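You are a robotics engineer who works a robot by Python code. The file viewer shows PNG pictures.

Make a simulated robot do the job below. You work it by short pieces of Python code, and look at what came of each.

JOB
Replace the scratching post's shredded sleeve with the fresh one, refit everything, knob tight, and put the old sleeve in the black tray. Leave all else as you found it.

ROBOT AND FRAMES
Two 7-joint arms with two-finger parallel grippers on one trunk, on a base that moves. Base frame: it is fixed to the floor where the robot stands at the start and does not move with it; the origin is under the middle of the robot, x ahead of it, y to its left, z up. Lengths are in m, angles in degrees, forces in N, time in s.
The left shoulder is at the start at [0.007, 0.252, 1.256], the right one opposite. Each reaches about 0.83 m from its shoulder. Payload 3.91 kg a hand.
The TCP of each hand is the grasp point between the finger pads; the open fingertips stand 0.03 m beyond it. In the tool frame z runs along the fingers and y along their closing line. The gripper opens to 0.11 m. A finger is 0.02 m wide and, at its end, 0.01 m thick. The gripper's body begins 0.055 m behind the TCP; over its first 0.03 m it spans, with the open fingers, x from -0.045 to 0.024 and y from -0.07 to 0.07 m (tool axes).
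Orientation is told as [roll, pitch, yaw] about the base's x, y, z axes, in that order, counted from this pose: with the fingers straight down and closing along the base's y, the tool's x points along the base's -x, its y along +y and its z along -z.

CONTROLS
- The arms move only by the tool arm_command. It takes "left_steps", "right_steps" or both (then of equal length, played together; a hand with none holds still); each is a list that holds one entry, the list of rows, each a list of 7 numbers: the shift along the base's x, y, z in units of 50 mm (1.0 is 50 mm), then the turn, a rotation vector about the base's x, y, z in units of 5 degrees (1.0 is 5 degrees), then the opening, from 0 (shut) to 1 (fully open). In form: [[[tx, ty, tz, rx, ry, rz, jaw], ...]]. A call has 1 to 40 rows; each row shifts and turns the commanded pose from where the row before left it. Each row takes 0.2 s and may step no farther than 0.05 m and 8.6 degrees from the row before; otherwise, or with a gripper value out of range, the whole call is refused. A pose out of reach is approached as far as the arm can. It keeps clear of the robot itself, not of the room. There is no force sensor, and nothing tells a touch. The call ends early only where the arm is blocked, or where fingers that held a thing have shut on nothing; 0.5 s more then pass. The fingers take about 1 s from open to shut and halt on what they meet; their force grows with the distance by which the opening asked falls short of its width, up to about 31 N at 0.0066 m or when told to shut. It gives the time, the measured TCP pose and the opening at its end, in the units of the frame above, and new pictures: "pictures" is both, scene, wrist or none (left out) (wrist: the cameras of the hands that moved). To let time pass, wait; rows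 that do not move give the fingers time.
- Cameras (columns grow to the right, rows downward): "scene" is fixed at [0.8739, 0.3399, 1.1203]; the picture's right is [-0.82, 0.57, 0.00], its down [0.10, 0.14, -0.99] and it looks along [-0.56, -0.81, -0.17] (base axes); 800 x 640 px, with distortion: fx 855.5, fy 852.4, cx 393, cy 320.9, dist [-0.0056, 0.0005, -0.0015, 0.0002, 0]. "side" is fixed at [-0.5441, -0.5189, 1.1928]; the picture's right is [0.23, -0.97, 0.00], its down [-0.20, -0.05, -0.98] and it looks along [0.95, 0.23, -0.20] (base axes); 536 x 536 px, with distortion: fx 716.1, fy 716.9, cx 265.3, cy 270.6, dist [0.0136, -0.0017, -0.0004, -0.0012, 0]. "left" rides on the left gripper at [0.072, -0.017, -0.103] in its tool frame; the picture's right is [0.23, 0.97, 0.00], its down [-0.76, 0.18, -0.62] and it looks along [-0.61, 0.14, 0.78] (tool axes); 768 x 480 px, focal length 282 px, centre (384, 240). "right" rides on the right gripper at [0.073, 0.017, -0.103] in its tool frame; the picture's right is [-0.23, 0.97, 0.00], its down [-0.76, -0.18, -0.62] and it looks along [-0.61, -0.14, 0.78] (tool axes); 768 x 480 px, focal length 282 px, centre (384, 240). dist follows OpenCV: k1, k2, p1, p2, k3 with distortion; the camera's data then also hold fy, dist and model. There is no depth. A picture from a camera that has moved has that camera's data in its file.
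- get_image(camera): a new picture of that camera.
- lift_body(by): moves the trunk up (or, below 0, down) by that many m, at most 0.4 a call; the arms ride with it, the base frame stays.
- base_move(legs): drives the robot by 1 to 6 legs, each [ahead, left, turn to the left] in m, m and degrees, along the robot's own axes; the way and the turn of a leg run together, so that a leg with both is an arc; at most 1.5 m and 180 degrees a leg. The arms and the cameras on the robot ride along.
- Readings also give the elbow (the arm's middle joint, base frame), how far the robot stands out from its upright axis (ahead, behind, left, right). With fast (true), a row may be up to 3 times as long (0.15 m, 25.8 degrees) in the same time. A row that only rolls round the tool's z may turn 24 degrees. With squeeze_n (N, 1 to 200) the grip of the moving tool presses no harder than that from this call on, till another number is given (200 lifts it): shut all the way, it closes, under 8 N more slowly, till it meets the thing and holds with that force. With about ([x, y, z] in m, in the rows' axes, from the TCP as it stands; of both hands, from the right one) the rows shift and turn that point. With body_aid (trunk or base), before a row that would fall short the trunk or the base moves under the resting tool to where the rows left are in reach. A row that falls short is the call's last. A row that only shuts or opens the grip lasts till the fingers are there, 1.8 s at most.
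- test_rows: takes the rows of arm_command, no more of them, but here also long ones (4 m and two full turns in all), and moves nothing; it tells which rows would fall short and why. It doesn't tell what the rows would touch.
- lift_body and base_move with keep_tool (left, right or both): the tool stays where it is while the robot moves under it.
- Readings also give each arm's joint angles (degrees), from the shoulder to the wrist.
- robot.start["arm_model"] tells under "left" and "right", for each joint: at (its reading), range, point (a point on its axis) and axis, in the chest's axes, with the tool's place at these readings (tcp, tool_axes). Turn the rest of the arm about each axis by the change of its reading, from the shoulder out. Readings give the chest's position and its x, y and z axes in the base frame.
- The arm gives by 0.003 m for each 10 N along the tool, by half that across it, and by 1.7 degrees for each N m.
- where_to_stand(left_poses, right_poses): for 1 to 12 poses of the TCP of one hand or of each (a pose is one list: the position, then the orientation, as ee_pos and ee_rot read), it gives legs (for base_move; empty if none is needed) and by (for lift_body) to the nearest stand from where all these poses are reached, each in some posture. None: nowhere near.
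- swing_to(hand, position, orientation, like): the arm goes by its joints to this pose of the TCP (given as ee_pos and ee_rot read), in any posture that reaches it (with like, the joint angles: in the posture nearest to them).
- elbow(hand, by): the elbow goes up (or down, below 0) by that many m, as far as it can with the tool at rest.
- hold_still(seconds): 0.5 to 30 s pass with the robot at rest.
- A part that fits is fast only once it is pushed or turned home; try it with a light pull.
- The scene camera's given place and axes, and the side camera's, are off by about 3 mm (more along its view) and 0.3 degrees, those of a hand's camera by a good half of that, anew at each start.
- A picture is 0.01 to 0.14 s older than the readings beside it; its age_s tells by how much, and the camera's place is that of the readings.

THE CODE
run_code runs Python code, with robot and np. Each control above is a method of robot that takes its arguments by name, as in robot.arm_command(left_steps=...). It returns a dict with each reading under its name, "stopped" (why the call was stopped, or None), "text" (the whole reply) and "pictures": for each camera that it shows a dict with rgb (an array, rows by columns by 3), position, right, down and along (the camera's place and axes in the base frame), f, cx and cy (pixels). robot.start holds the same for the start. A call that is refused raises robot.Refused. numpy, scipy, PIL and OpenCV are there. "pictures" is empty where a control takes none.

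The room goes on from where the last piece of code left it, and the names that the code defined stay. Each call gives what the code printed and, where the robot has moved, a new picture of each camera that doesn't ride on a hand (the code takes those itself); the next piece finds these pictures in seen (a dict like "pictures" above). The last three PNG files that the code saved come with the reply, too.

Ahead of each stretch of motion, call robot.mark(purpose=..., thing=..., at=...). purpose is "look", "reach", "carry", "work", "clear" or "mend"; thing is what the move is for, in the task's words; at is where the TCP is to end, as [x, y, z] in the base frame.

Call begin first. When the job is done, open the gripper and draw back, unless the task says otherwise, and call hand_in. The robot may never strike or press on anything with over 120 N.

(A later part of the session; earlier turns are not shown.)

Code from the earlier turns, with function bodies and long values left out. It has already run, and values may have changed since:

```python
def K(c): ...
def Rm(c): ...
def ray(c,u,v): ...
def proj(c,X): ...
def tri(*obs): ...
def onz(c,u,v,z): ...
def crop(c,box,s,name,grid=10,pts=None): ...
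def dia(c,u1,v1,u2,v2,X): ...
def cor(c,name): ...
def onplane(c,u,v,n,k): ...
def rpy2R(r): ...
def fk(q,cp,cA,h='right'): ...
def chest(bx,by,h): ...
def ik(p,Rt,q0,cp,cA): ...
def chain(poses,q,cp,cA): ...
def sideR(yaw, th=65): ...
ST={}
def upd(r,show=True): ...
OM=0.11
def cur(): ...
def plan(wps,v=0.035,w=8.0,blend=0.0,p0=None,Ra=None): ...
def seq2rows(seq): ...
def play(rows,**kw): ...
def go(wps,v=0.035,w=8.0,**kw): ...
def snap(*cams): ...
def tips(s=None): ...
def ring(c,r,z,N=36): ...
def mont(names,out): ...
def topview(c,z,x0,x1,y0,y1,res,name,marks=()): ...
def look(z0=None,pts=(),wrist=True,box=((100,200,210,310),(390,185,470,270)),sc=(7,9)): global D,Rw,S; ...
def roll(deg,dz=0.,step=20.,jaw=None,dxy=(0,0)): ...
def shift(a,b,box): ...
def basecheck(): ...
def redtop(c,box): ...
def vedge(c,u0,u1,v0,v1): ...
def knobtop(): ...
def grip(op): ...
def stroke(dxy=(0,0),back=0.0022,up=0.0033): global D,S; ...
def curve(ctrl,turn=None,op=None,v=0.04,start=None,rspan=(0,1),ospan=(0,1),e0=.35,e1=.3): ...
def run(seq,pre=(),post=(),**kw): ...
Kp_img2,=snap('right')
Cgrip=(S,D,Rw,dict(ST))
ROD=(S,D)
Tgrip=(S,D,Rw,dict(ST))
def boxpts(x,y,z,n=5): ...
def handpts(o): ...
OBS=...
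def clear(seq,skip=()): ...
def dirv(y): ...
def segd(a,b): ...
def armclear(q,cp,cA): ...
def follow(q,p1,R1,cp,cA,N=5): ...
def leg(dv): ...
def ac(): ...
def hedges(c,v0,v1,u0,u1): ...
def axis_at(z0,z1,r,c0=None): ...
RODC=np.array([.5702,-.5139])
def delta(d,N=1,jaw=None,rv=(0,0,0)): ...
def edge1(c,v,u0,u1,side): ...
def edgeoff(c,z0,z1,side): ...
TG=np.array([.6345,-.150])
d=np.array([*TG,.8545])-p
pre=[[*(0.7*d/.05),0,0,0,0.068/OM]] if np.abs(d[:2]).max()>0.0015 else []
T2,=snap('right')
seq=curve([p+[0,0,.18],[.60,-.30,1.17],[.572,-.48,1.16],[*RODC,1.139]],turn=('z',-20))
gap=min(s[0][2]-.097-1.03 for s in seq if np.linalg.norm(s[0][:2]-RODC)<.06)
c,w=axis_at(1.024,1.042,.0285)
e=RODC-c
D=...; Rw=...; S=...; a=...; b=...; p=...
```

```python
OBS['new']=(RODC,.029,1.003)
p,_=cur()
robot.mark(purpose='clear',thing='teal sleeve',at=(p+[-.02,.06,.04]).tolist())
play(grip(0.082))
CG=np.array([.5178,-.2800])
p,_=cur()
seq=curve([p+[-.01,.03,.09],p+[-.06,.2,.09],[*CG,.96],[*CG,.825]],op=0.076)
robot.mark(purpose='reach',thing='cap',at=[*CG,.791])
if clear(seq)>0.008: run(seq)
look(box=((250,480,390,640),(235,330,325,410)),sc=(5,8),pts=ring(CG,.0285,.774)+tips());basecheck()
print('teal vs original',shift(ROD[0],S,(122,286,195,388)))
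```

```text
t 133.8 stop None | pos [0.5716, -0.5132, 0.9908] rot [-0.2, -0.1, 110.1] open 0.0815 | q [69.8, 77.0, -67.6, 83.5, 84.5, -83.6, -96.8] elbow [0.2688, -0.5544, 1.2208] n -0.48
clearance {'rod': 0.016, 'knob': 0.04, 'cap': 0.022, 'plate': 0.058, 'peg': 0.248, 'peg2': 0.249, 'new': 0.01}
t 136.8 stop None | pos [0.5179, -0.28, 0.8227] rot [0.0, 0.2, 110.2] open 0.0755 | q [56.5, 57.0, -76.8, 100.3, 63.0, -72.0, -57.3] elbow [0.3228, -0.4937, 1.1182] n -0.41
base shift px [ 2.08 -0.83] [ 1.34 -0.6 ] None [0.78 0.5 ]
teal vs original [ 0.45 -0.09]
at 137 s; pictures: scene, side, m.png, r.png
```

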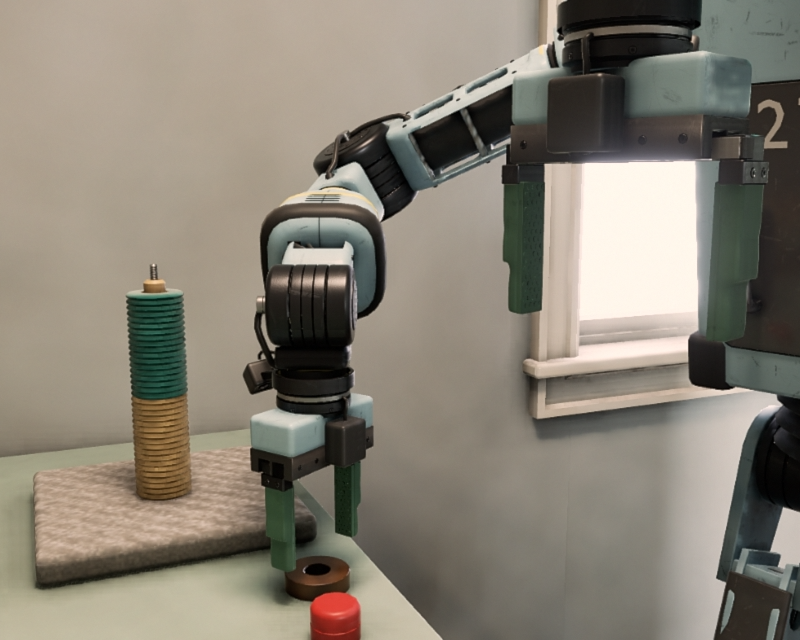

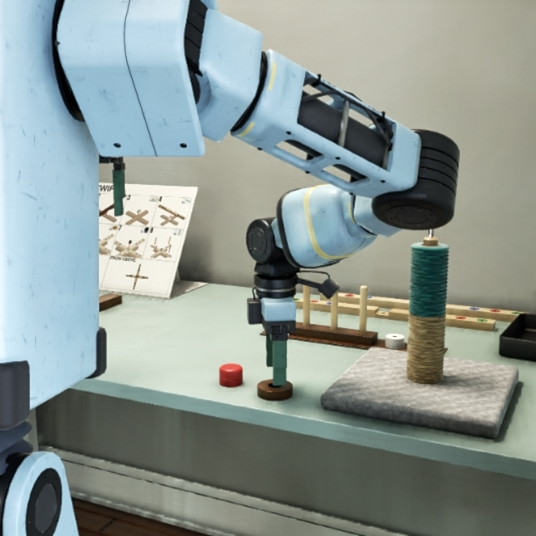

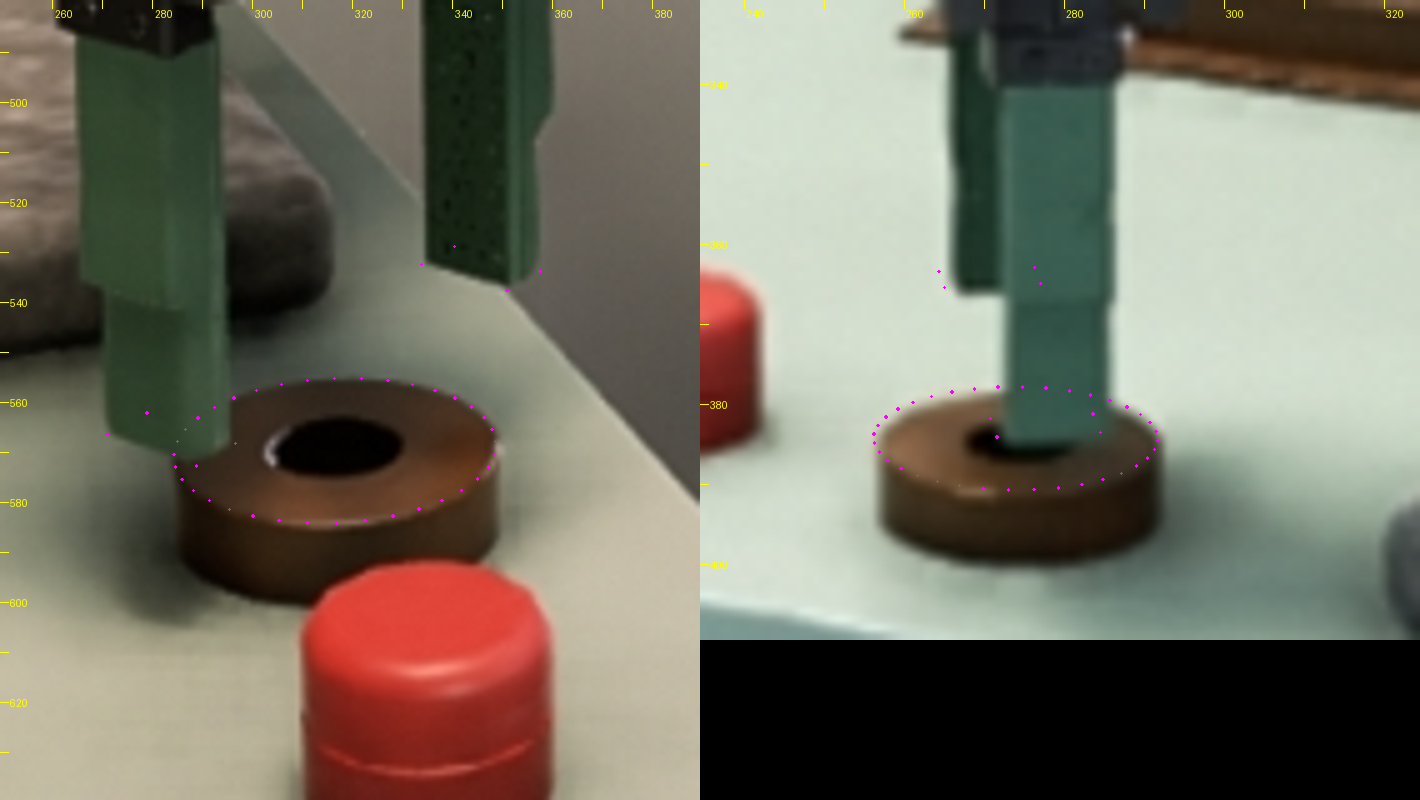

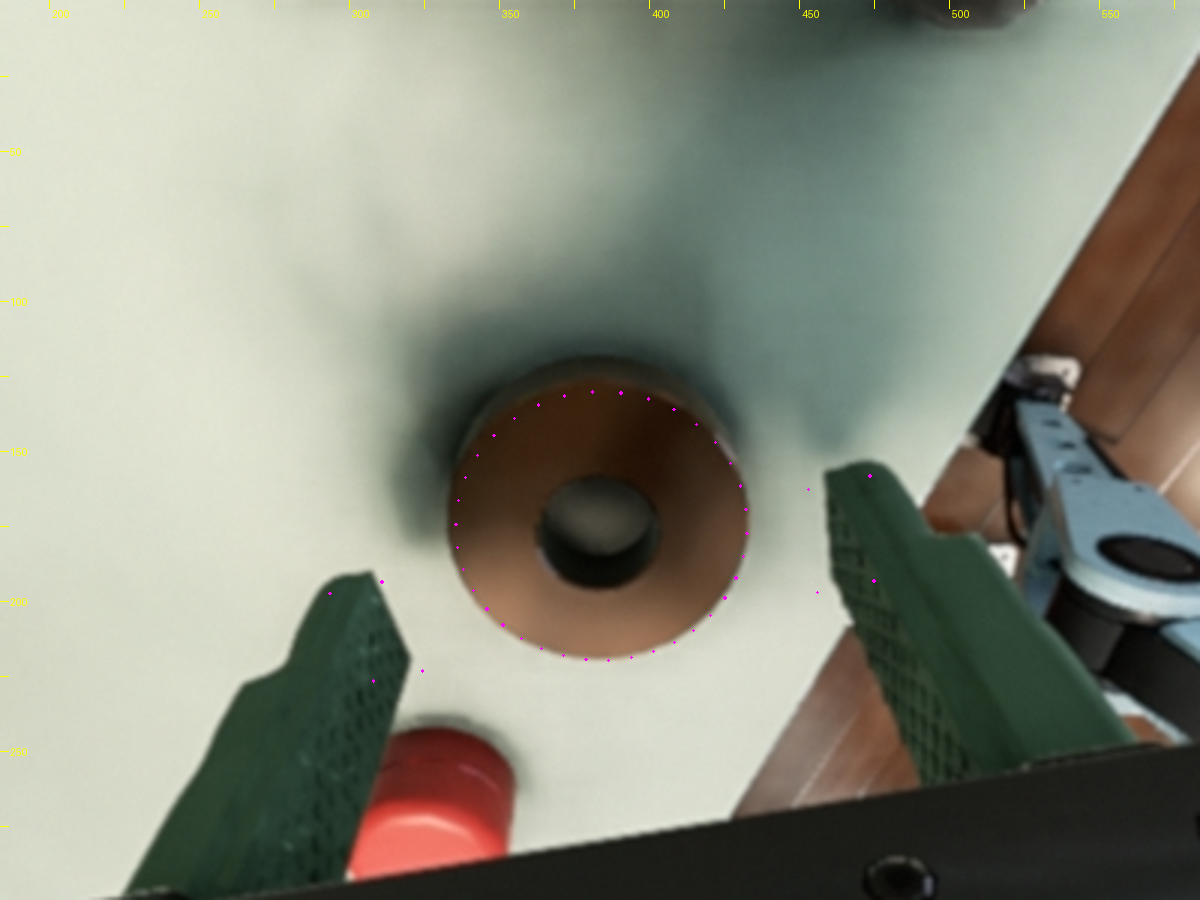

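```python
run(curve([[*CG,.7918]],op=0.07,v=0.016))
p,_=cur();d=np.array([*CG,.7918])-p;print('off',-d.round(4))
pre=[[*(0.7*d/.05),0,0,0,0.066/OM]] if np.abs(d).max()>0.0018 else []
play(pre+grip(0));C2,=snap('right')
del OBS['cap']
robot.mark(purpose='carry',thing='cap',at=[*RODC,1.036])
p,_=cur()
seq=curve([p+[0,0,.2],[.53,-.33,1.13],[.568,-.49,1.10],[*RODC,1.074]])
gap=min(s[0][2]-.034-1.03 for s in seq if np.linalg.norm(s[0][:2]-RODC)<.07);print('gap',gap)
if clear(seq)>0.015 and gap>.008 and ST['right_opening']>.05:
    run(seq)
    p,_=cur();e=RODC-p[:2]
    if np.abs(e).max()<.004: play(delta([*(e*.5),-0.02],3))
look(box=((100,200,210,310),(390,185,470,270)),pts=ring(RODC,.0285,1.021))
print('hand+cap',axis_at(1.025,1.033,.045))
```

```text
t 137.8 stop None | pos [0.5183, -0.2813, 0.7919] rot [0.0, 0.2, 110.2] open 0.0714 | q [55.2, 54.7, -79.4, 95.5, 61.8, -67.9, -58.2] elbow [0.3241, -0.4838, 1.1127] n -0.40
off [ 0.0005 -0.0013  0.0001]
t 138.7 stop None | pos [0.5184, -0.2814, 0.7922] rot [0.0, 0.2, 110.2] open 0.0543 | q [55.2, 54.7, -79.3, 95.5, 61.9, -68.0, -58.2] elbow [0.3241, -0.4838, 1.1127] n -0.40
gap 0.010000000000000009
clearance {'rod': 0.014, 'knob': 0.055, 'plate': 0.056, 'peg': 0.248, 'peg2': 0.249, 'new': 0.041}
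hand+cap (array([ 0.5657, -0.527 ]), [7.3, 0.1])
at 139 s; pictures: scene, side, m.png, r.png
```

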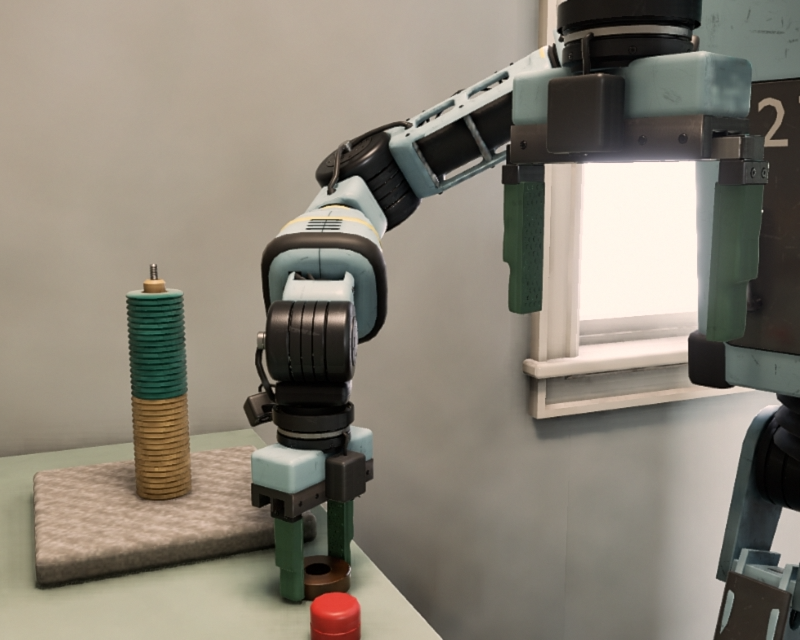

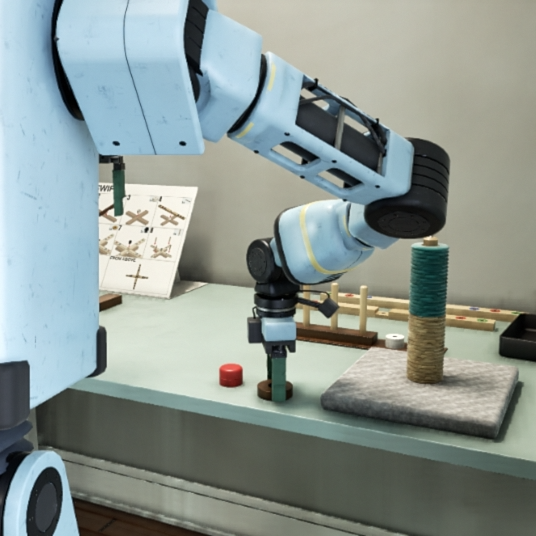

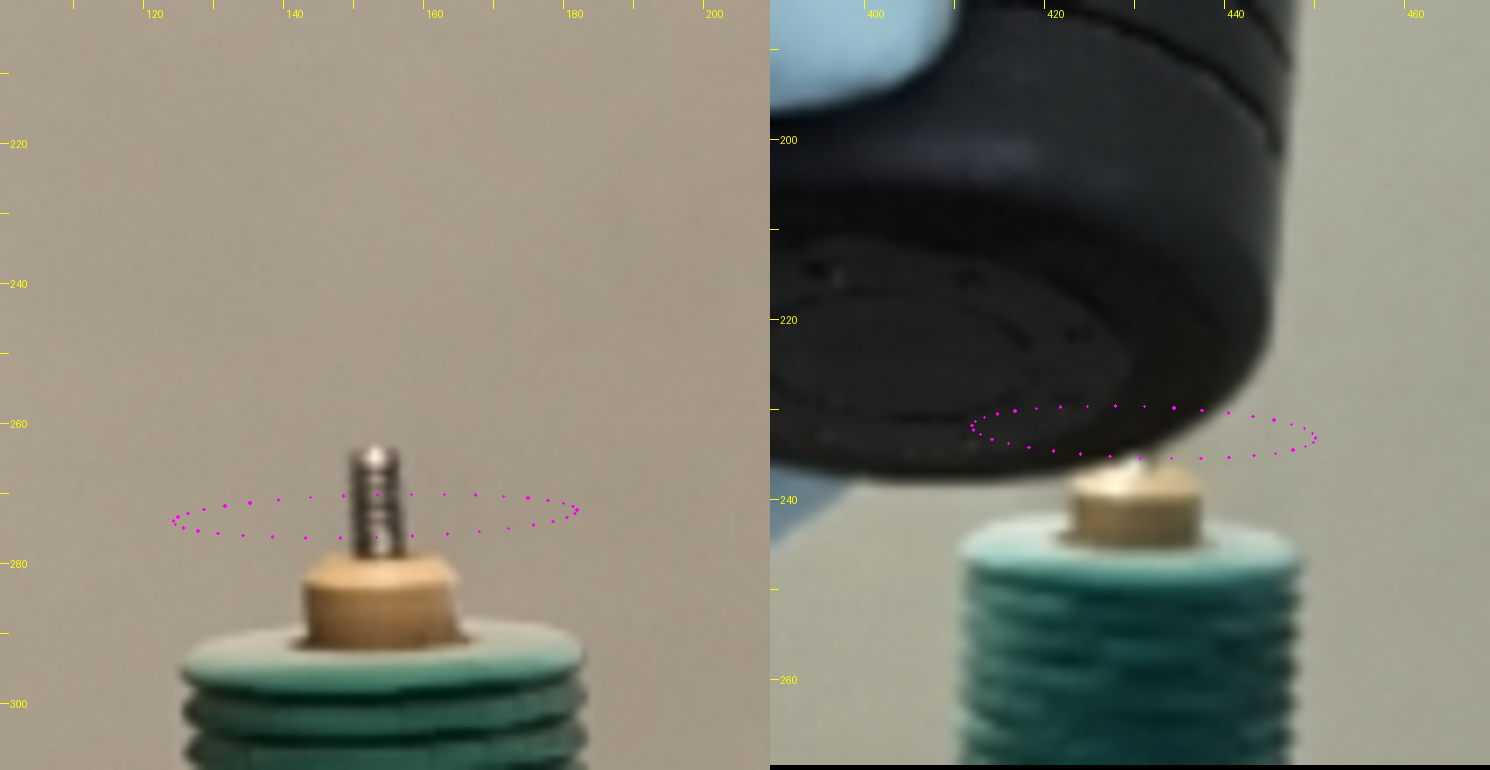

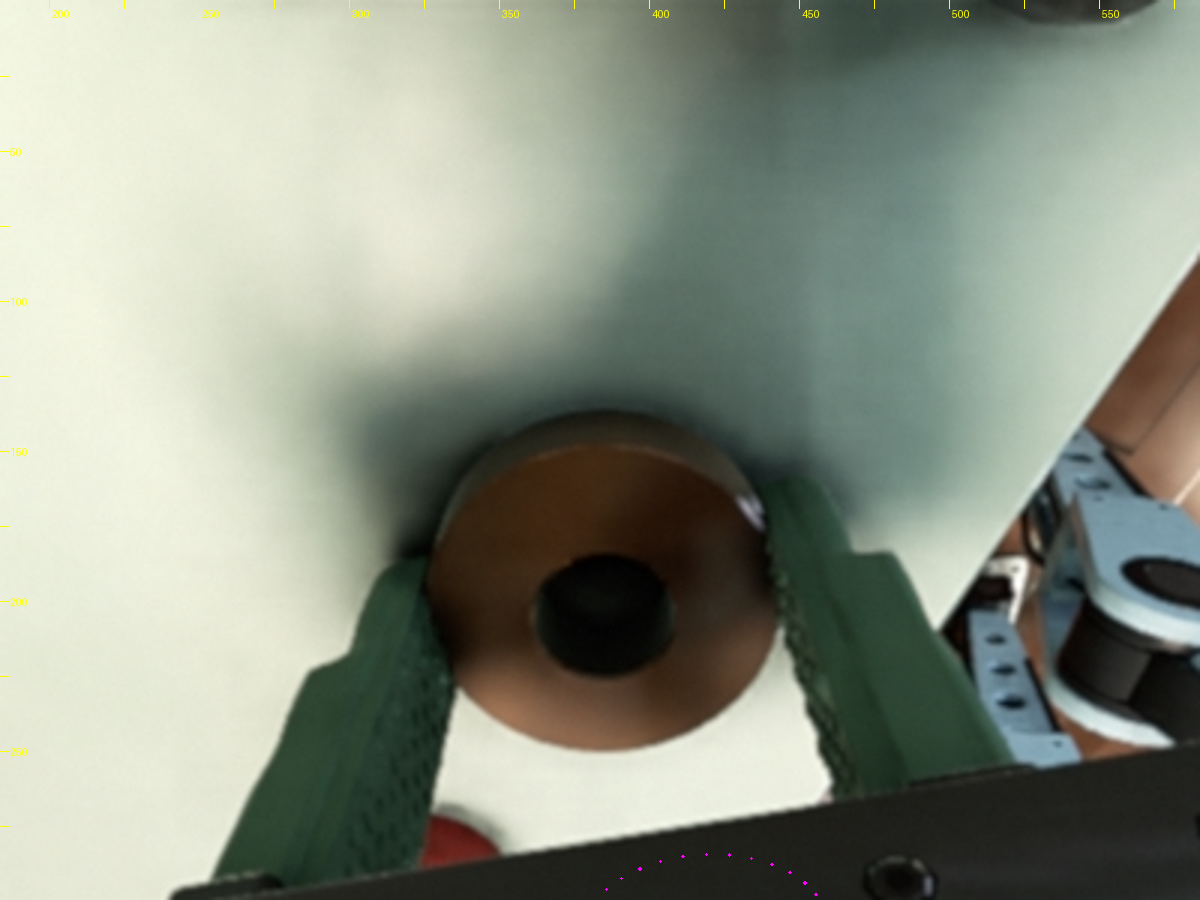

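```python
clear(seq[:-1])
run(seq)
p,_=cur();e=RODC-p[:2]
if np.abs(e).max()<.004: play(delta([*(e*.5),-0.02],3))
look(box=((100,200,210,310),(390,185,470,270)),pts=ring(RODC,.0285,1.021))
print('hand+cap',axis_at(1.025,1.033,.04))
```

```text
clearance {'rod': 0.021, 'knob': 0.055, 'plate': 0.056, 'peg': 0.248, 'peg2': 0.249, 'new': 0.048}
t 141.9 stop None | pos [0.5693, -0.5141, 1.0745] rot [0.0, 0.1, 110.2] open 0.0543 | q [78.5, 78.4, -63.6, 85.8, 85.4, -96.0, -96.0] elbow [0.2669, -0.5581, 1.2358] n -0.48
t 142.9 stop None | pos [0.5699, -0.514, 1.0554] rot [0.0, 0.2, 110.2] open 0.0543 | q [76.3, 78.4, -64.4, 85.9, 85.2, -93.1, -95.9] elbow [0.2647, -0.5582, 1.2312] n -0.48
hand+cap (array([ 0.5725, -0.5125]), [70.3, 37.9])
at 143 s; pictures: scene, side, m.png, r.png
```

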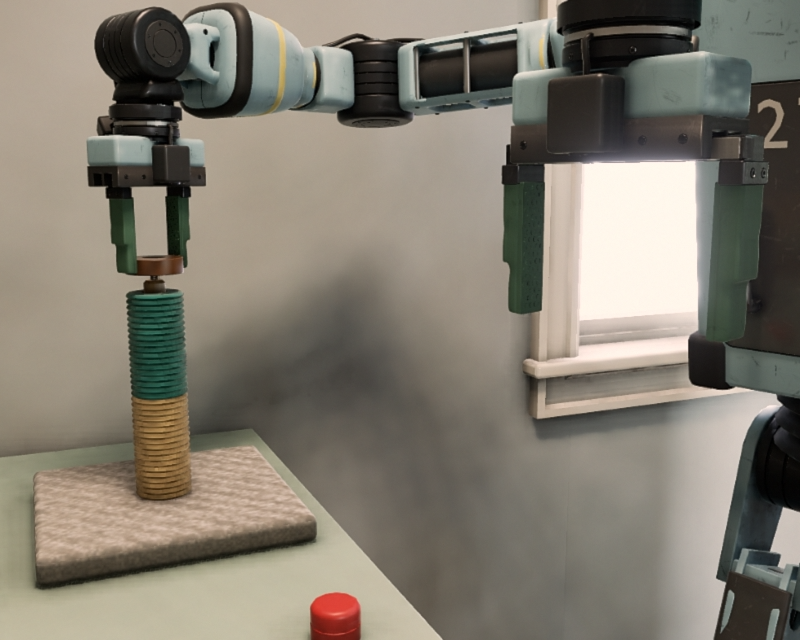

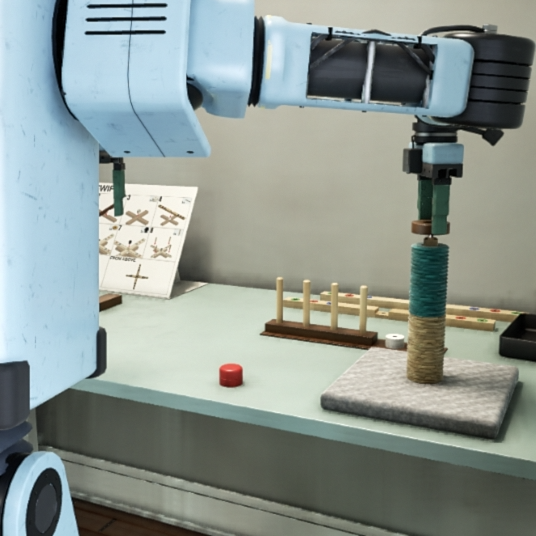

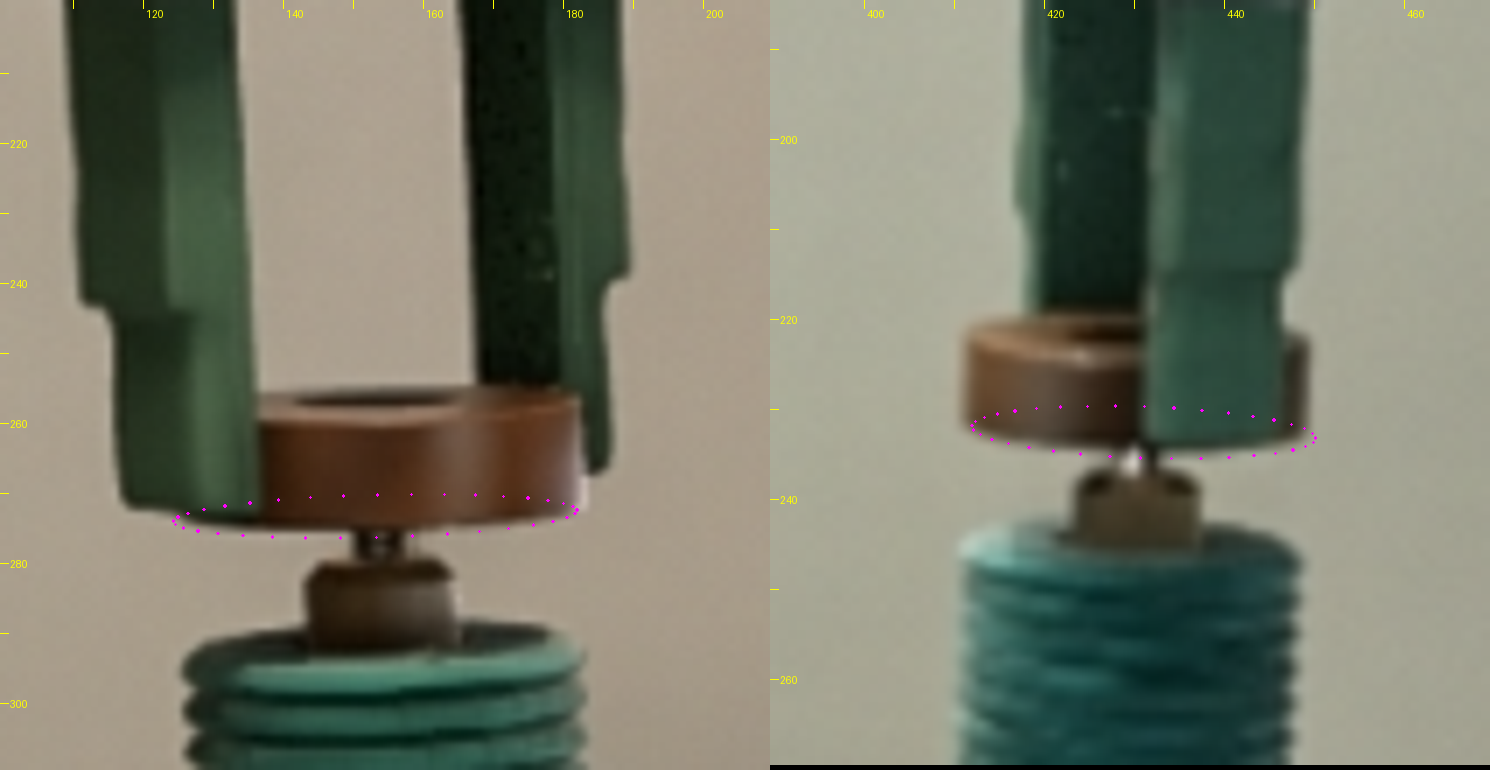

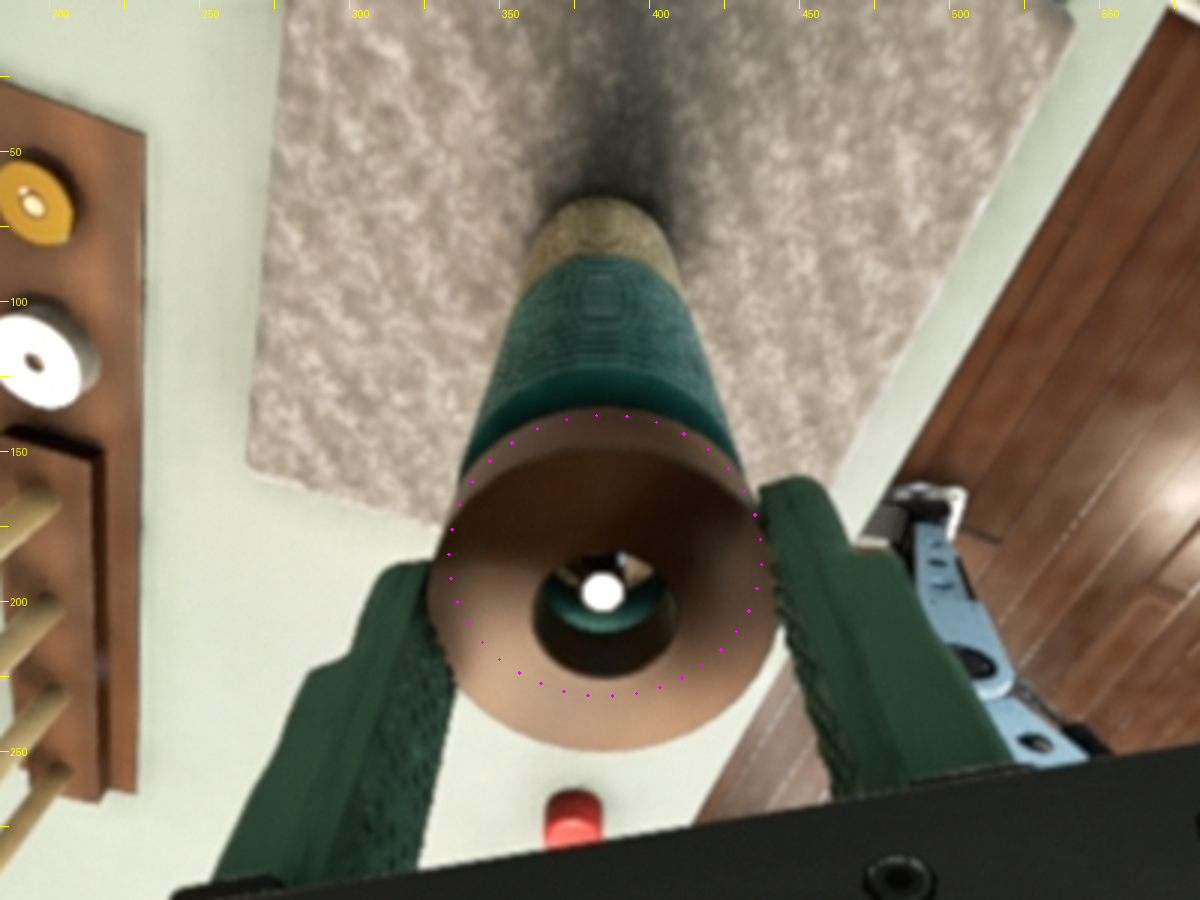

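```python
play(delta([0.0004,-0.001,-0.004],1)+delta([0,0,-0.0175],4))
look(box=((100,200,210,310),(390,185,470,270)),pts=ring(RODC,.0285,1.018))
print('vs original',shift(Cgrip[0],S,(135,270,185,297)));basecheck()
```

```text
t 144.3 stop None | pos [0.5698, -0.5145, 1.0366] rot [0.0, 0.2, 110.2] open 0.0543 | q [74.1, 78.2, -65.0, 85.3, 85.0, -90.3, -96.3] elbow [0.2656, -0.5568, 1.2274] n -0.48
vs original [ 0.19 -0.1 ]
base shift px [ 0.38 -0.51] [ 1.3  -0.59] [-1.78 -0.6 ] [0.69 0.38]
at 144 s; pictures: scene, side, m.png, r.png
```

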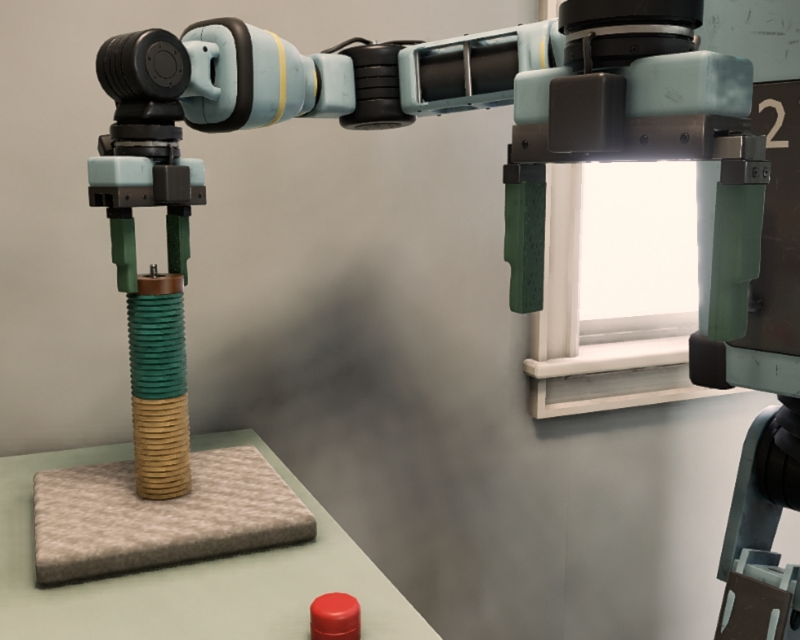

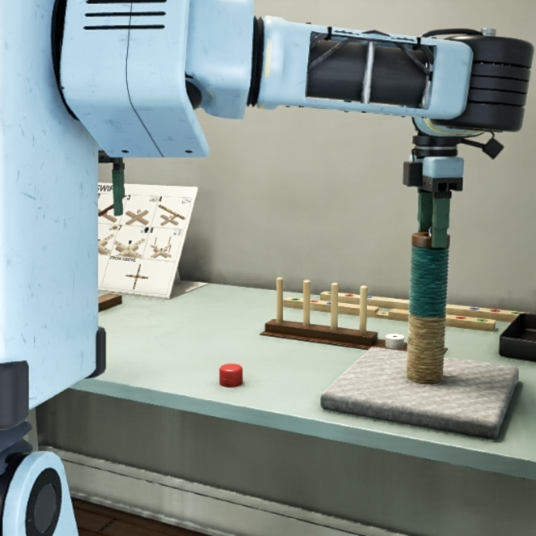

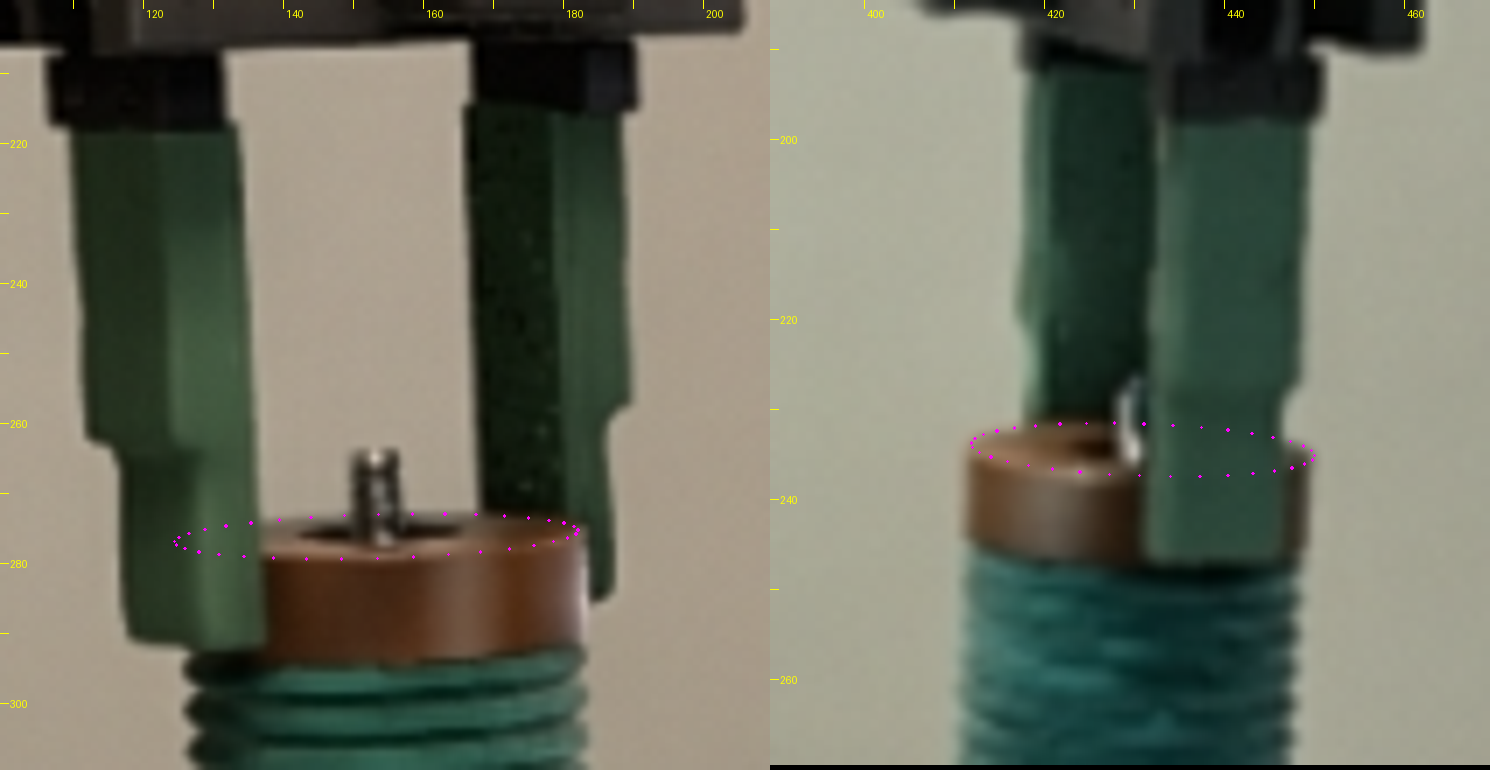

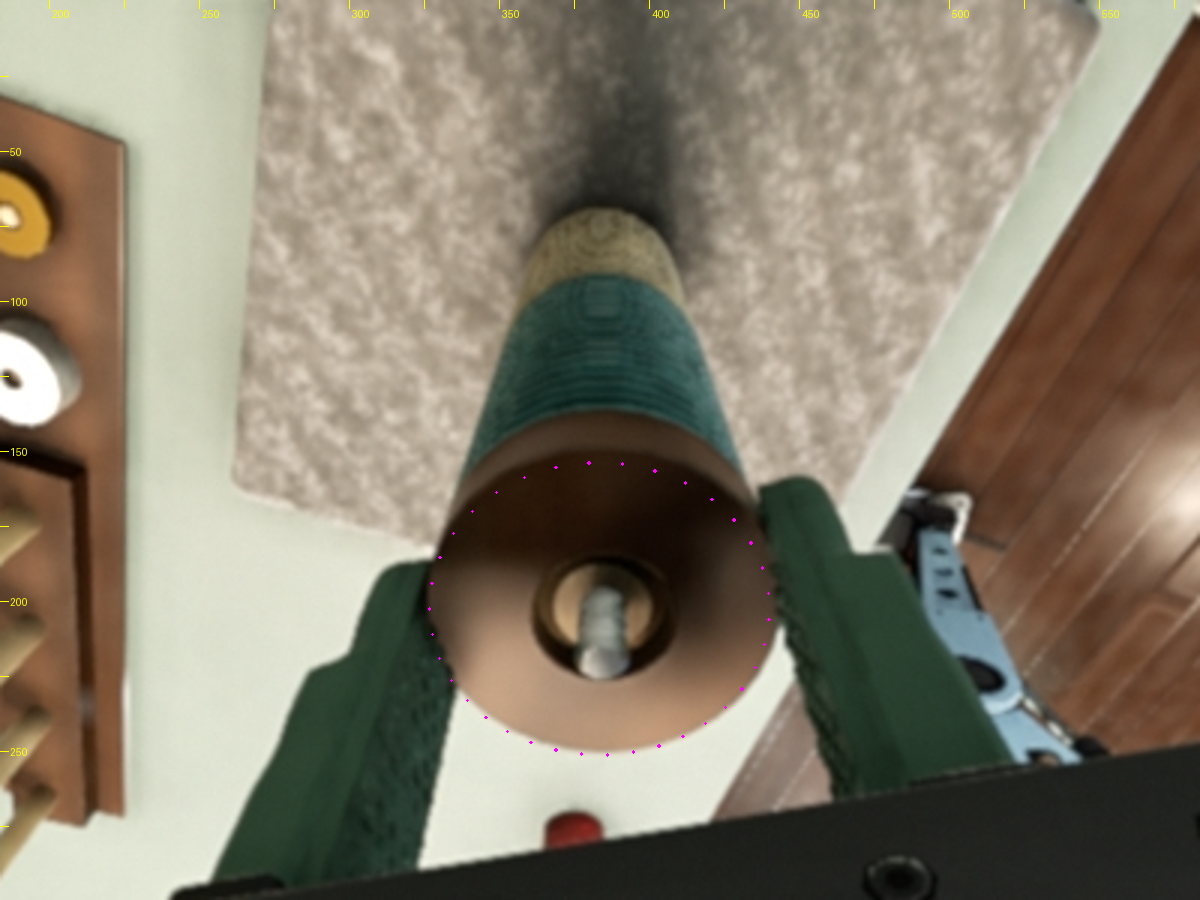

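```python
OBS['new']=(RODC,.029,1.019)
p,_=cur()
robot.mark(purpose='clear',thing='cap',at=(p+[-.015,.05,.03]).tolist())
play(grip(0.08))
KG=np.array([.5494,-.1965])
p,_=cur()
seq=curve([p+[-.012,.035,.05],p+[-.04,.22,.04],[*KG,.95],[*KG,.832]],op=0.06,ospan=(.3,1))
robot.mark(purpose='reach',thing='knob',at=[*KG,.792])
if clear(seq)>0.007: run(seq)
look(box=((270,500,400,640),(190,320,280,400)),sc=(5,8),pts=ring(KG,.0197,.773)+tips());basecheck()
print('stud',axis_at(1.022,1.028,.004));STUDIMG=(S,D)
```

```text
t 145.1 stop None | pos [0.5698, -0.5134, 1.0323] rot [0.0, 0.1, 110.2] open 0.0803 | q [73.9, 78.3, -65.1, 85.4, 84.9, -89.9, -96.2] elbow [0.2627, -0.5582, 1.2278] n -0.48
clearance {'rod': 0.028, 'knob': 0.017, 'plate': 0.129, 'peg': 0.245, 'peg2': 0.243, 'new': 0.01}
t 148.3 stop None | pos [0.5498, -0.1958, 0.8345] rot [-0.2, -0.2, 109.9] open 0.0613 | q [61.5, 44.2, -77.6, 93.7, 62.8, -77.5, -52.5] elbow [0.3687, -0.4338, 1.1033] n -0.34
base shift px None [ 1.41 -0.61] [-6.23  5.9 ] [0.83 0.48]
stud (array([ 0.5706, -0.5134]), [7.0, 5.7])
at 148 s; pictures: scene, side, m.png, r.png
```

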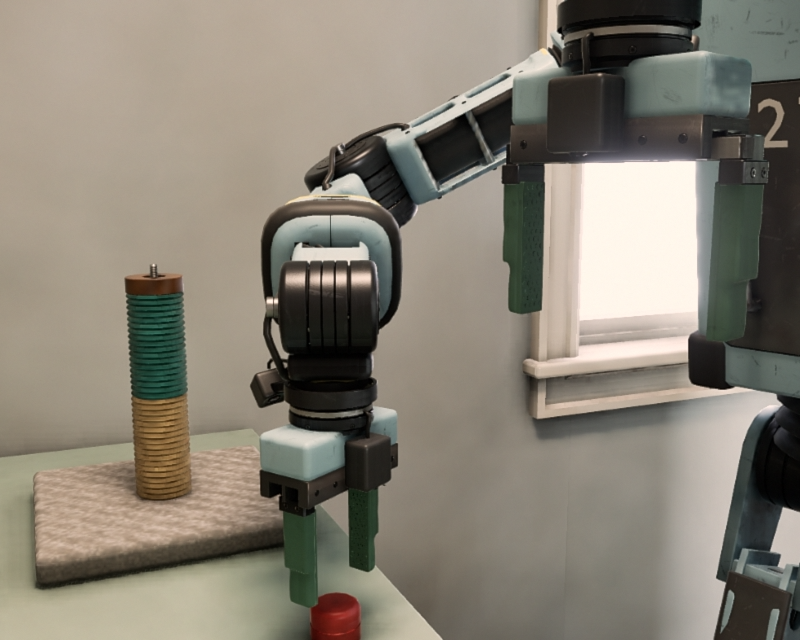

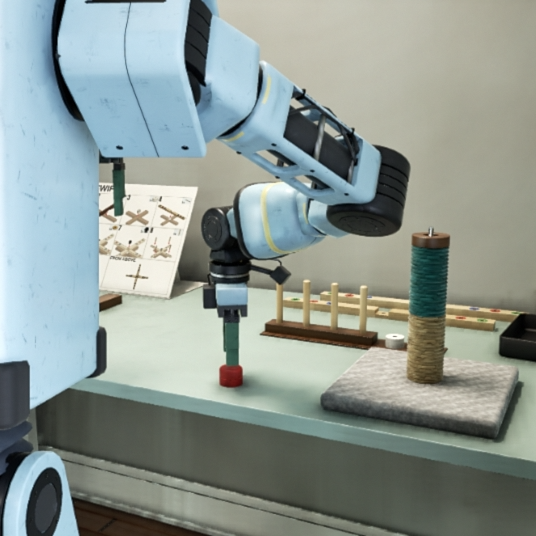

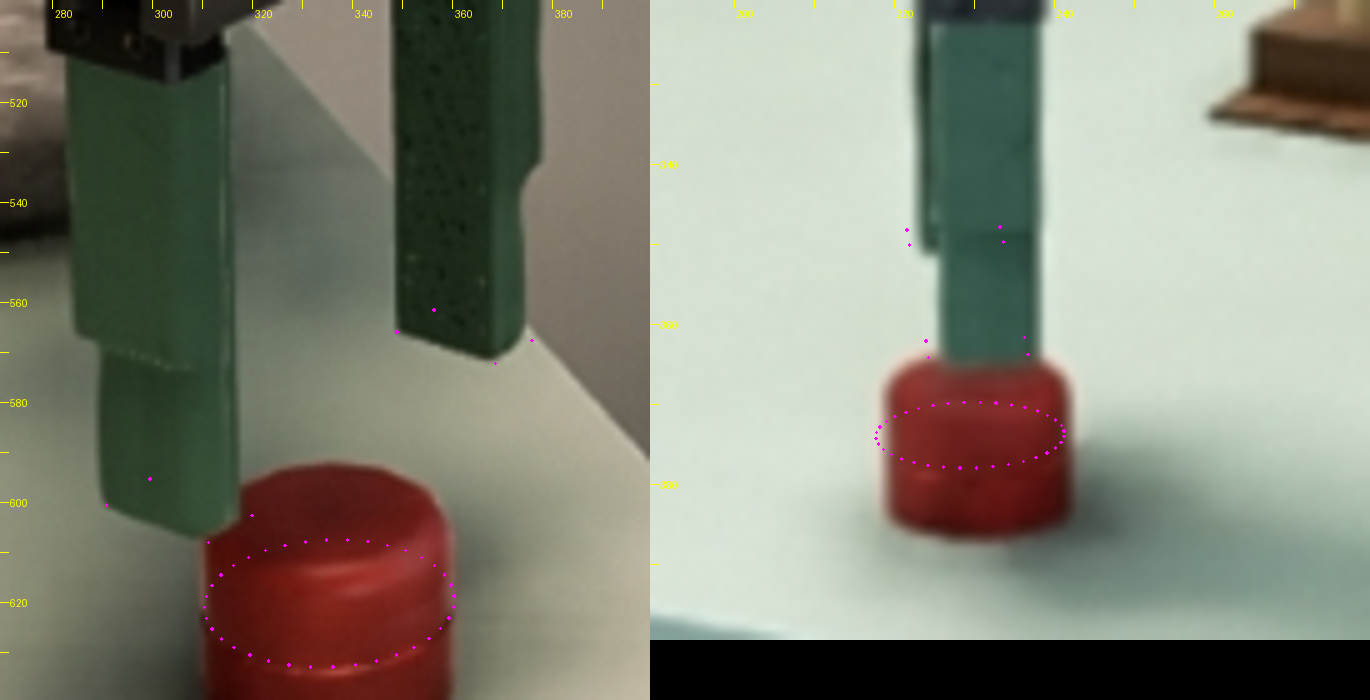

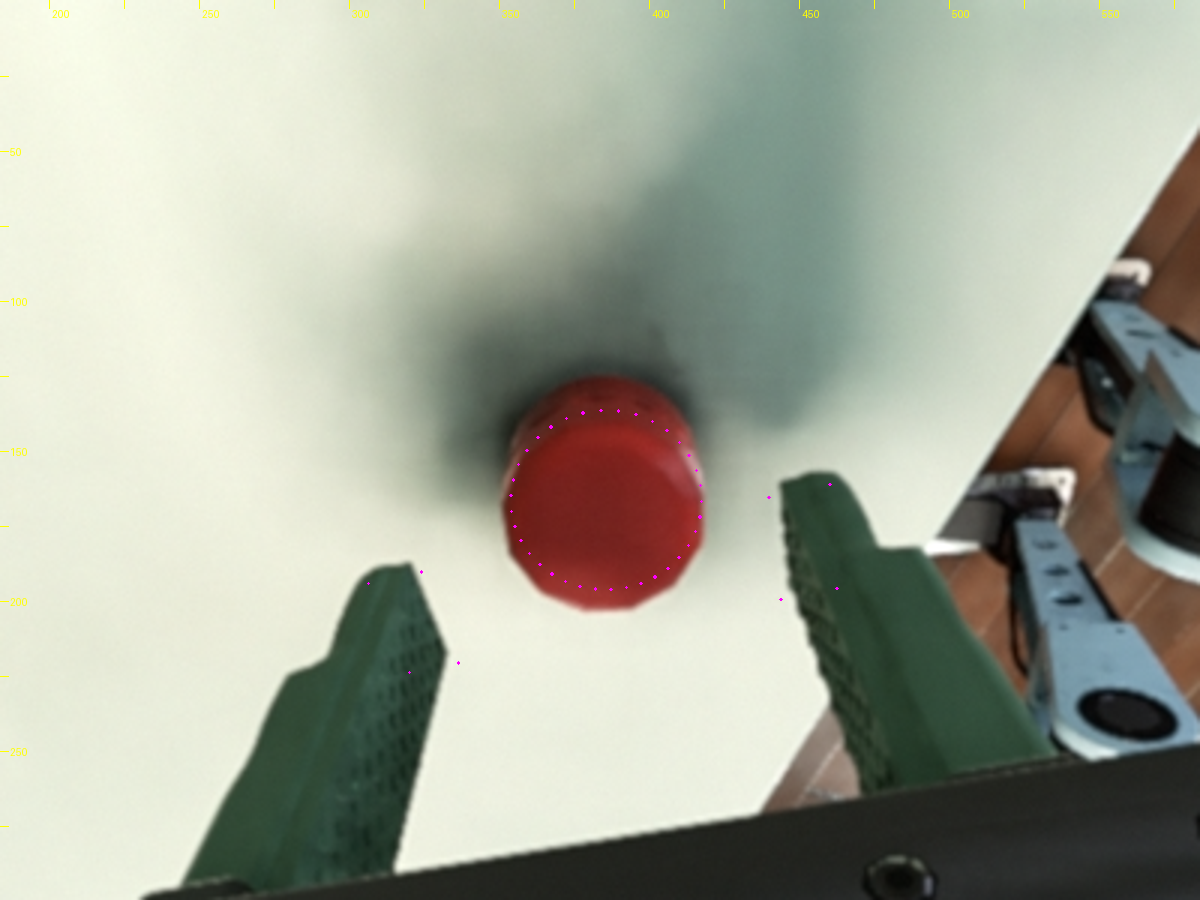

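```python
p,_=cur()
run(curve([[p[0],p[1]-.0003,.7925]],op=0.054,v=0.018))
look(box=((270,520,400,640),(200,335,260,395)),sc=(5,12))
print('side: fingers',hedges(D,346,358,212,250),'knob',hedges(D,370,378,212,250))
print('vs parked grip',shift(Kp_img2,Rw,(360,145,410,255)))
```

```text
t 149.5 stop None | pos [0.5508, -0.1957, 0.791] rot [-0.2, 0.1, 109.9] open 0.0543 | q [58.4, 41.2, -78.8, 87.3, 60.2, -72.9, -54.4] elbow [0.3639, -0.4173, 1.0838] n -0.32
side: fingers (np.float64(230.60385534392788), np.float64(351.5), np.float64(15.365221061099817)) knob (np.float64(230.62159375178248), np.float64(373.5), np.float64(23.394190829550368))
vs parked grip [ 2.06 -2.52]
at 149 s; pictures: scene, side, m.png, r.png
```

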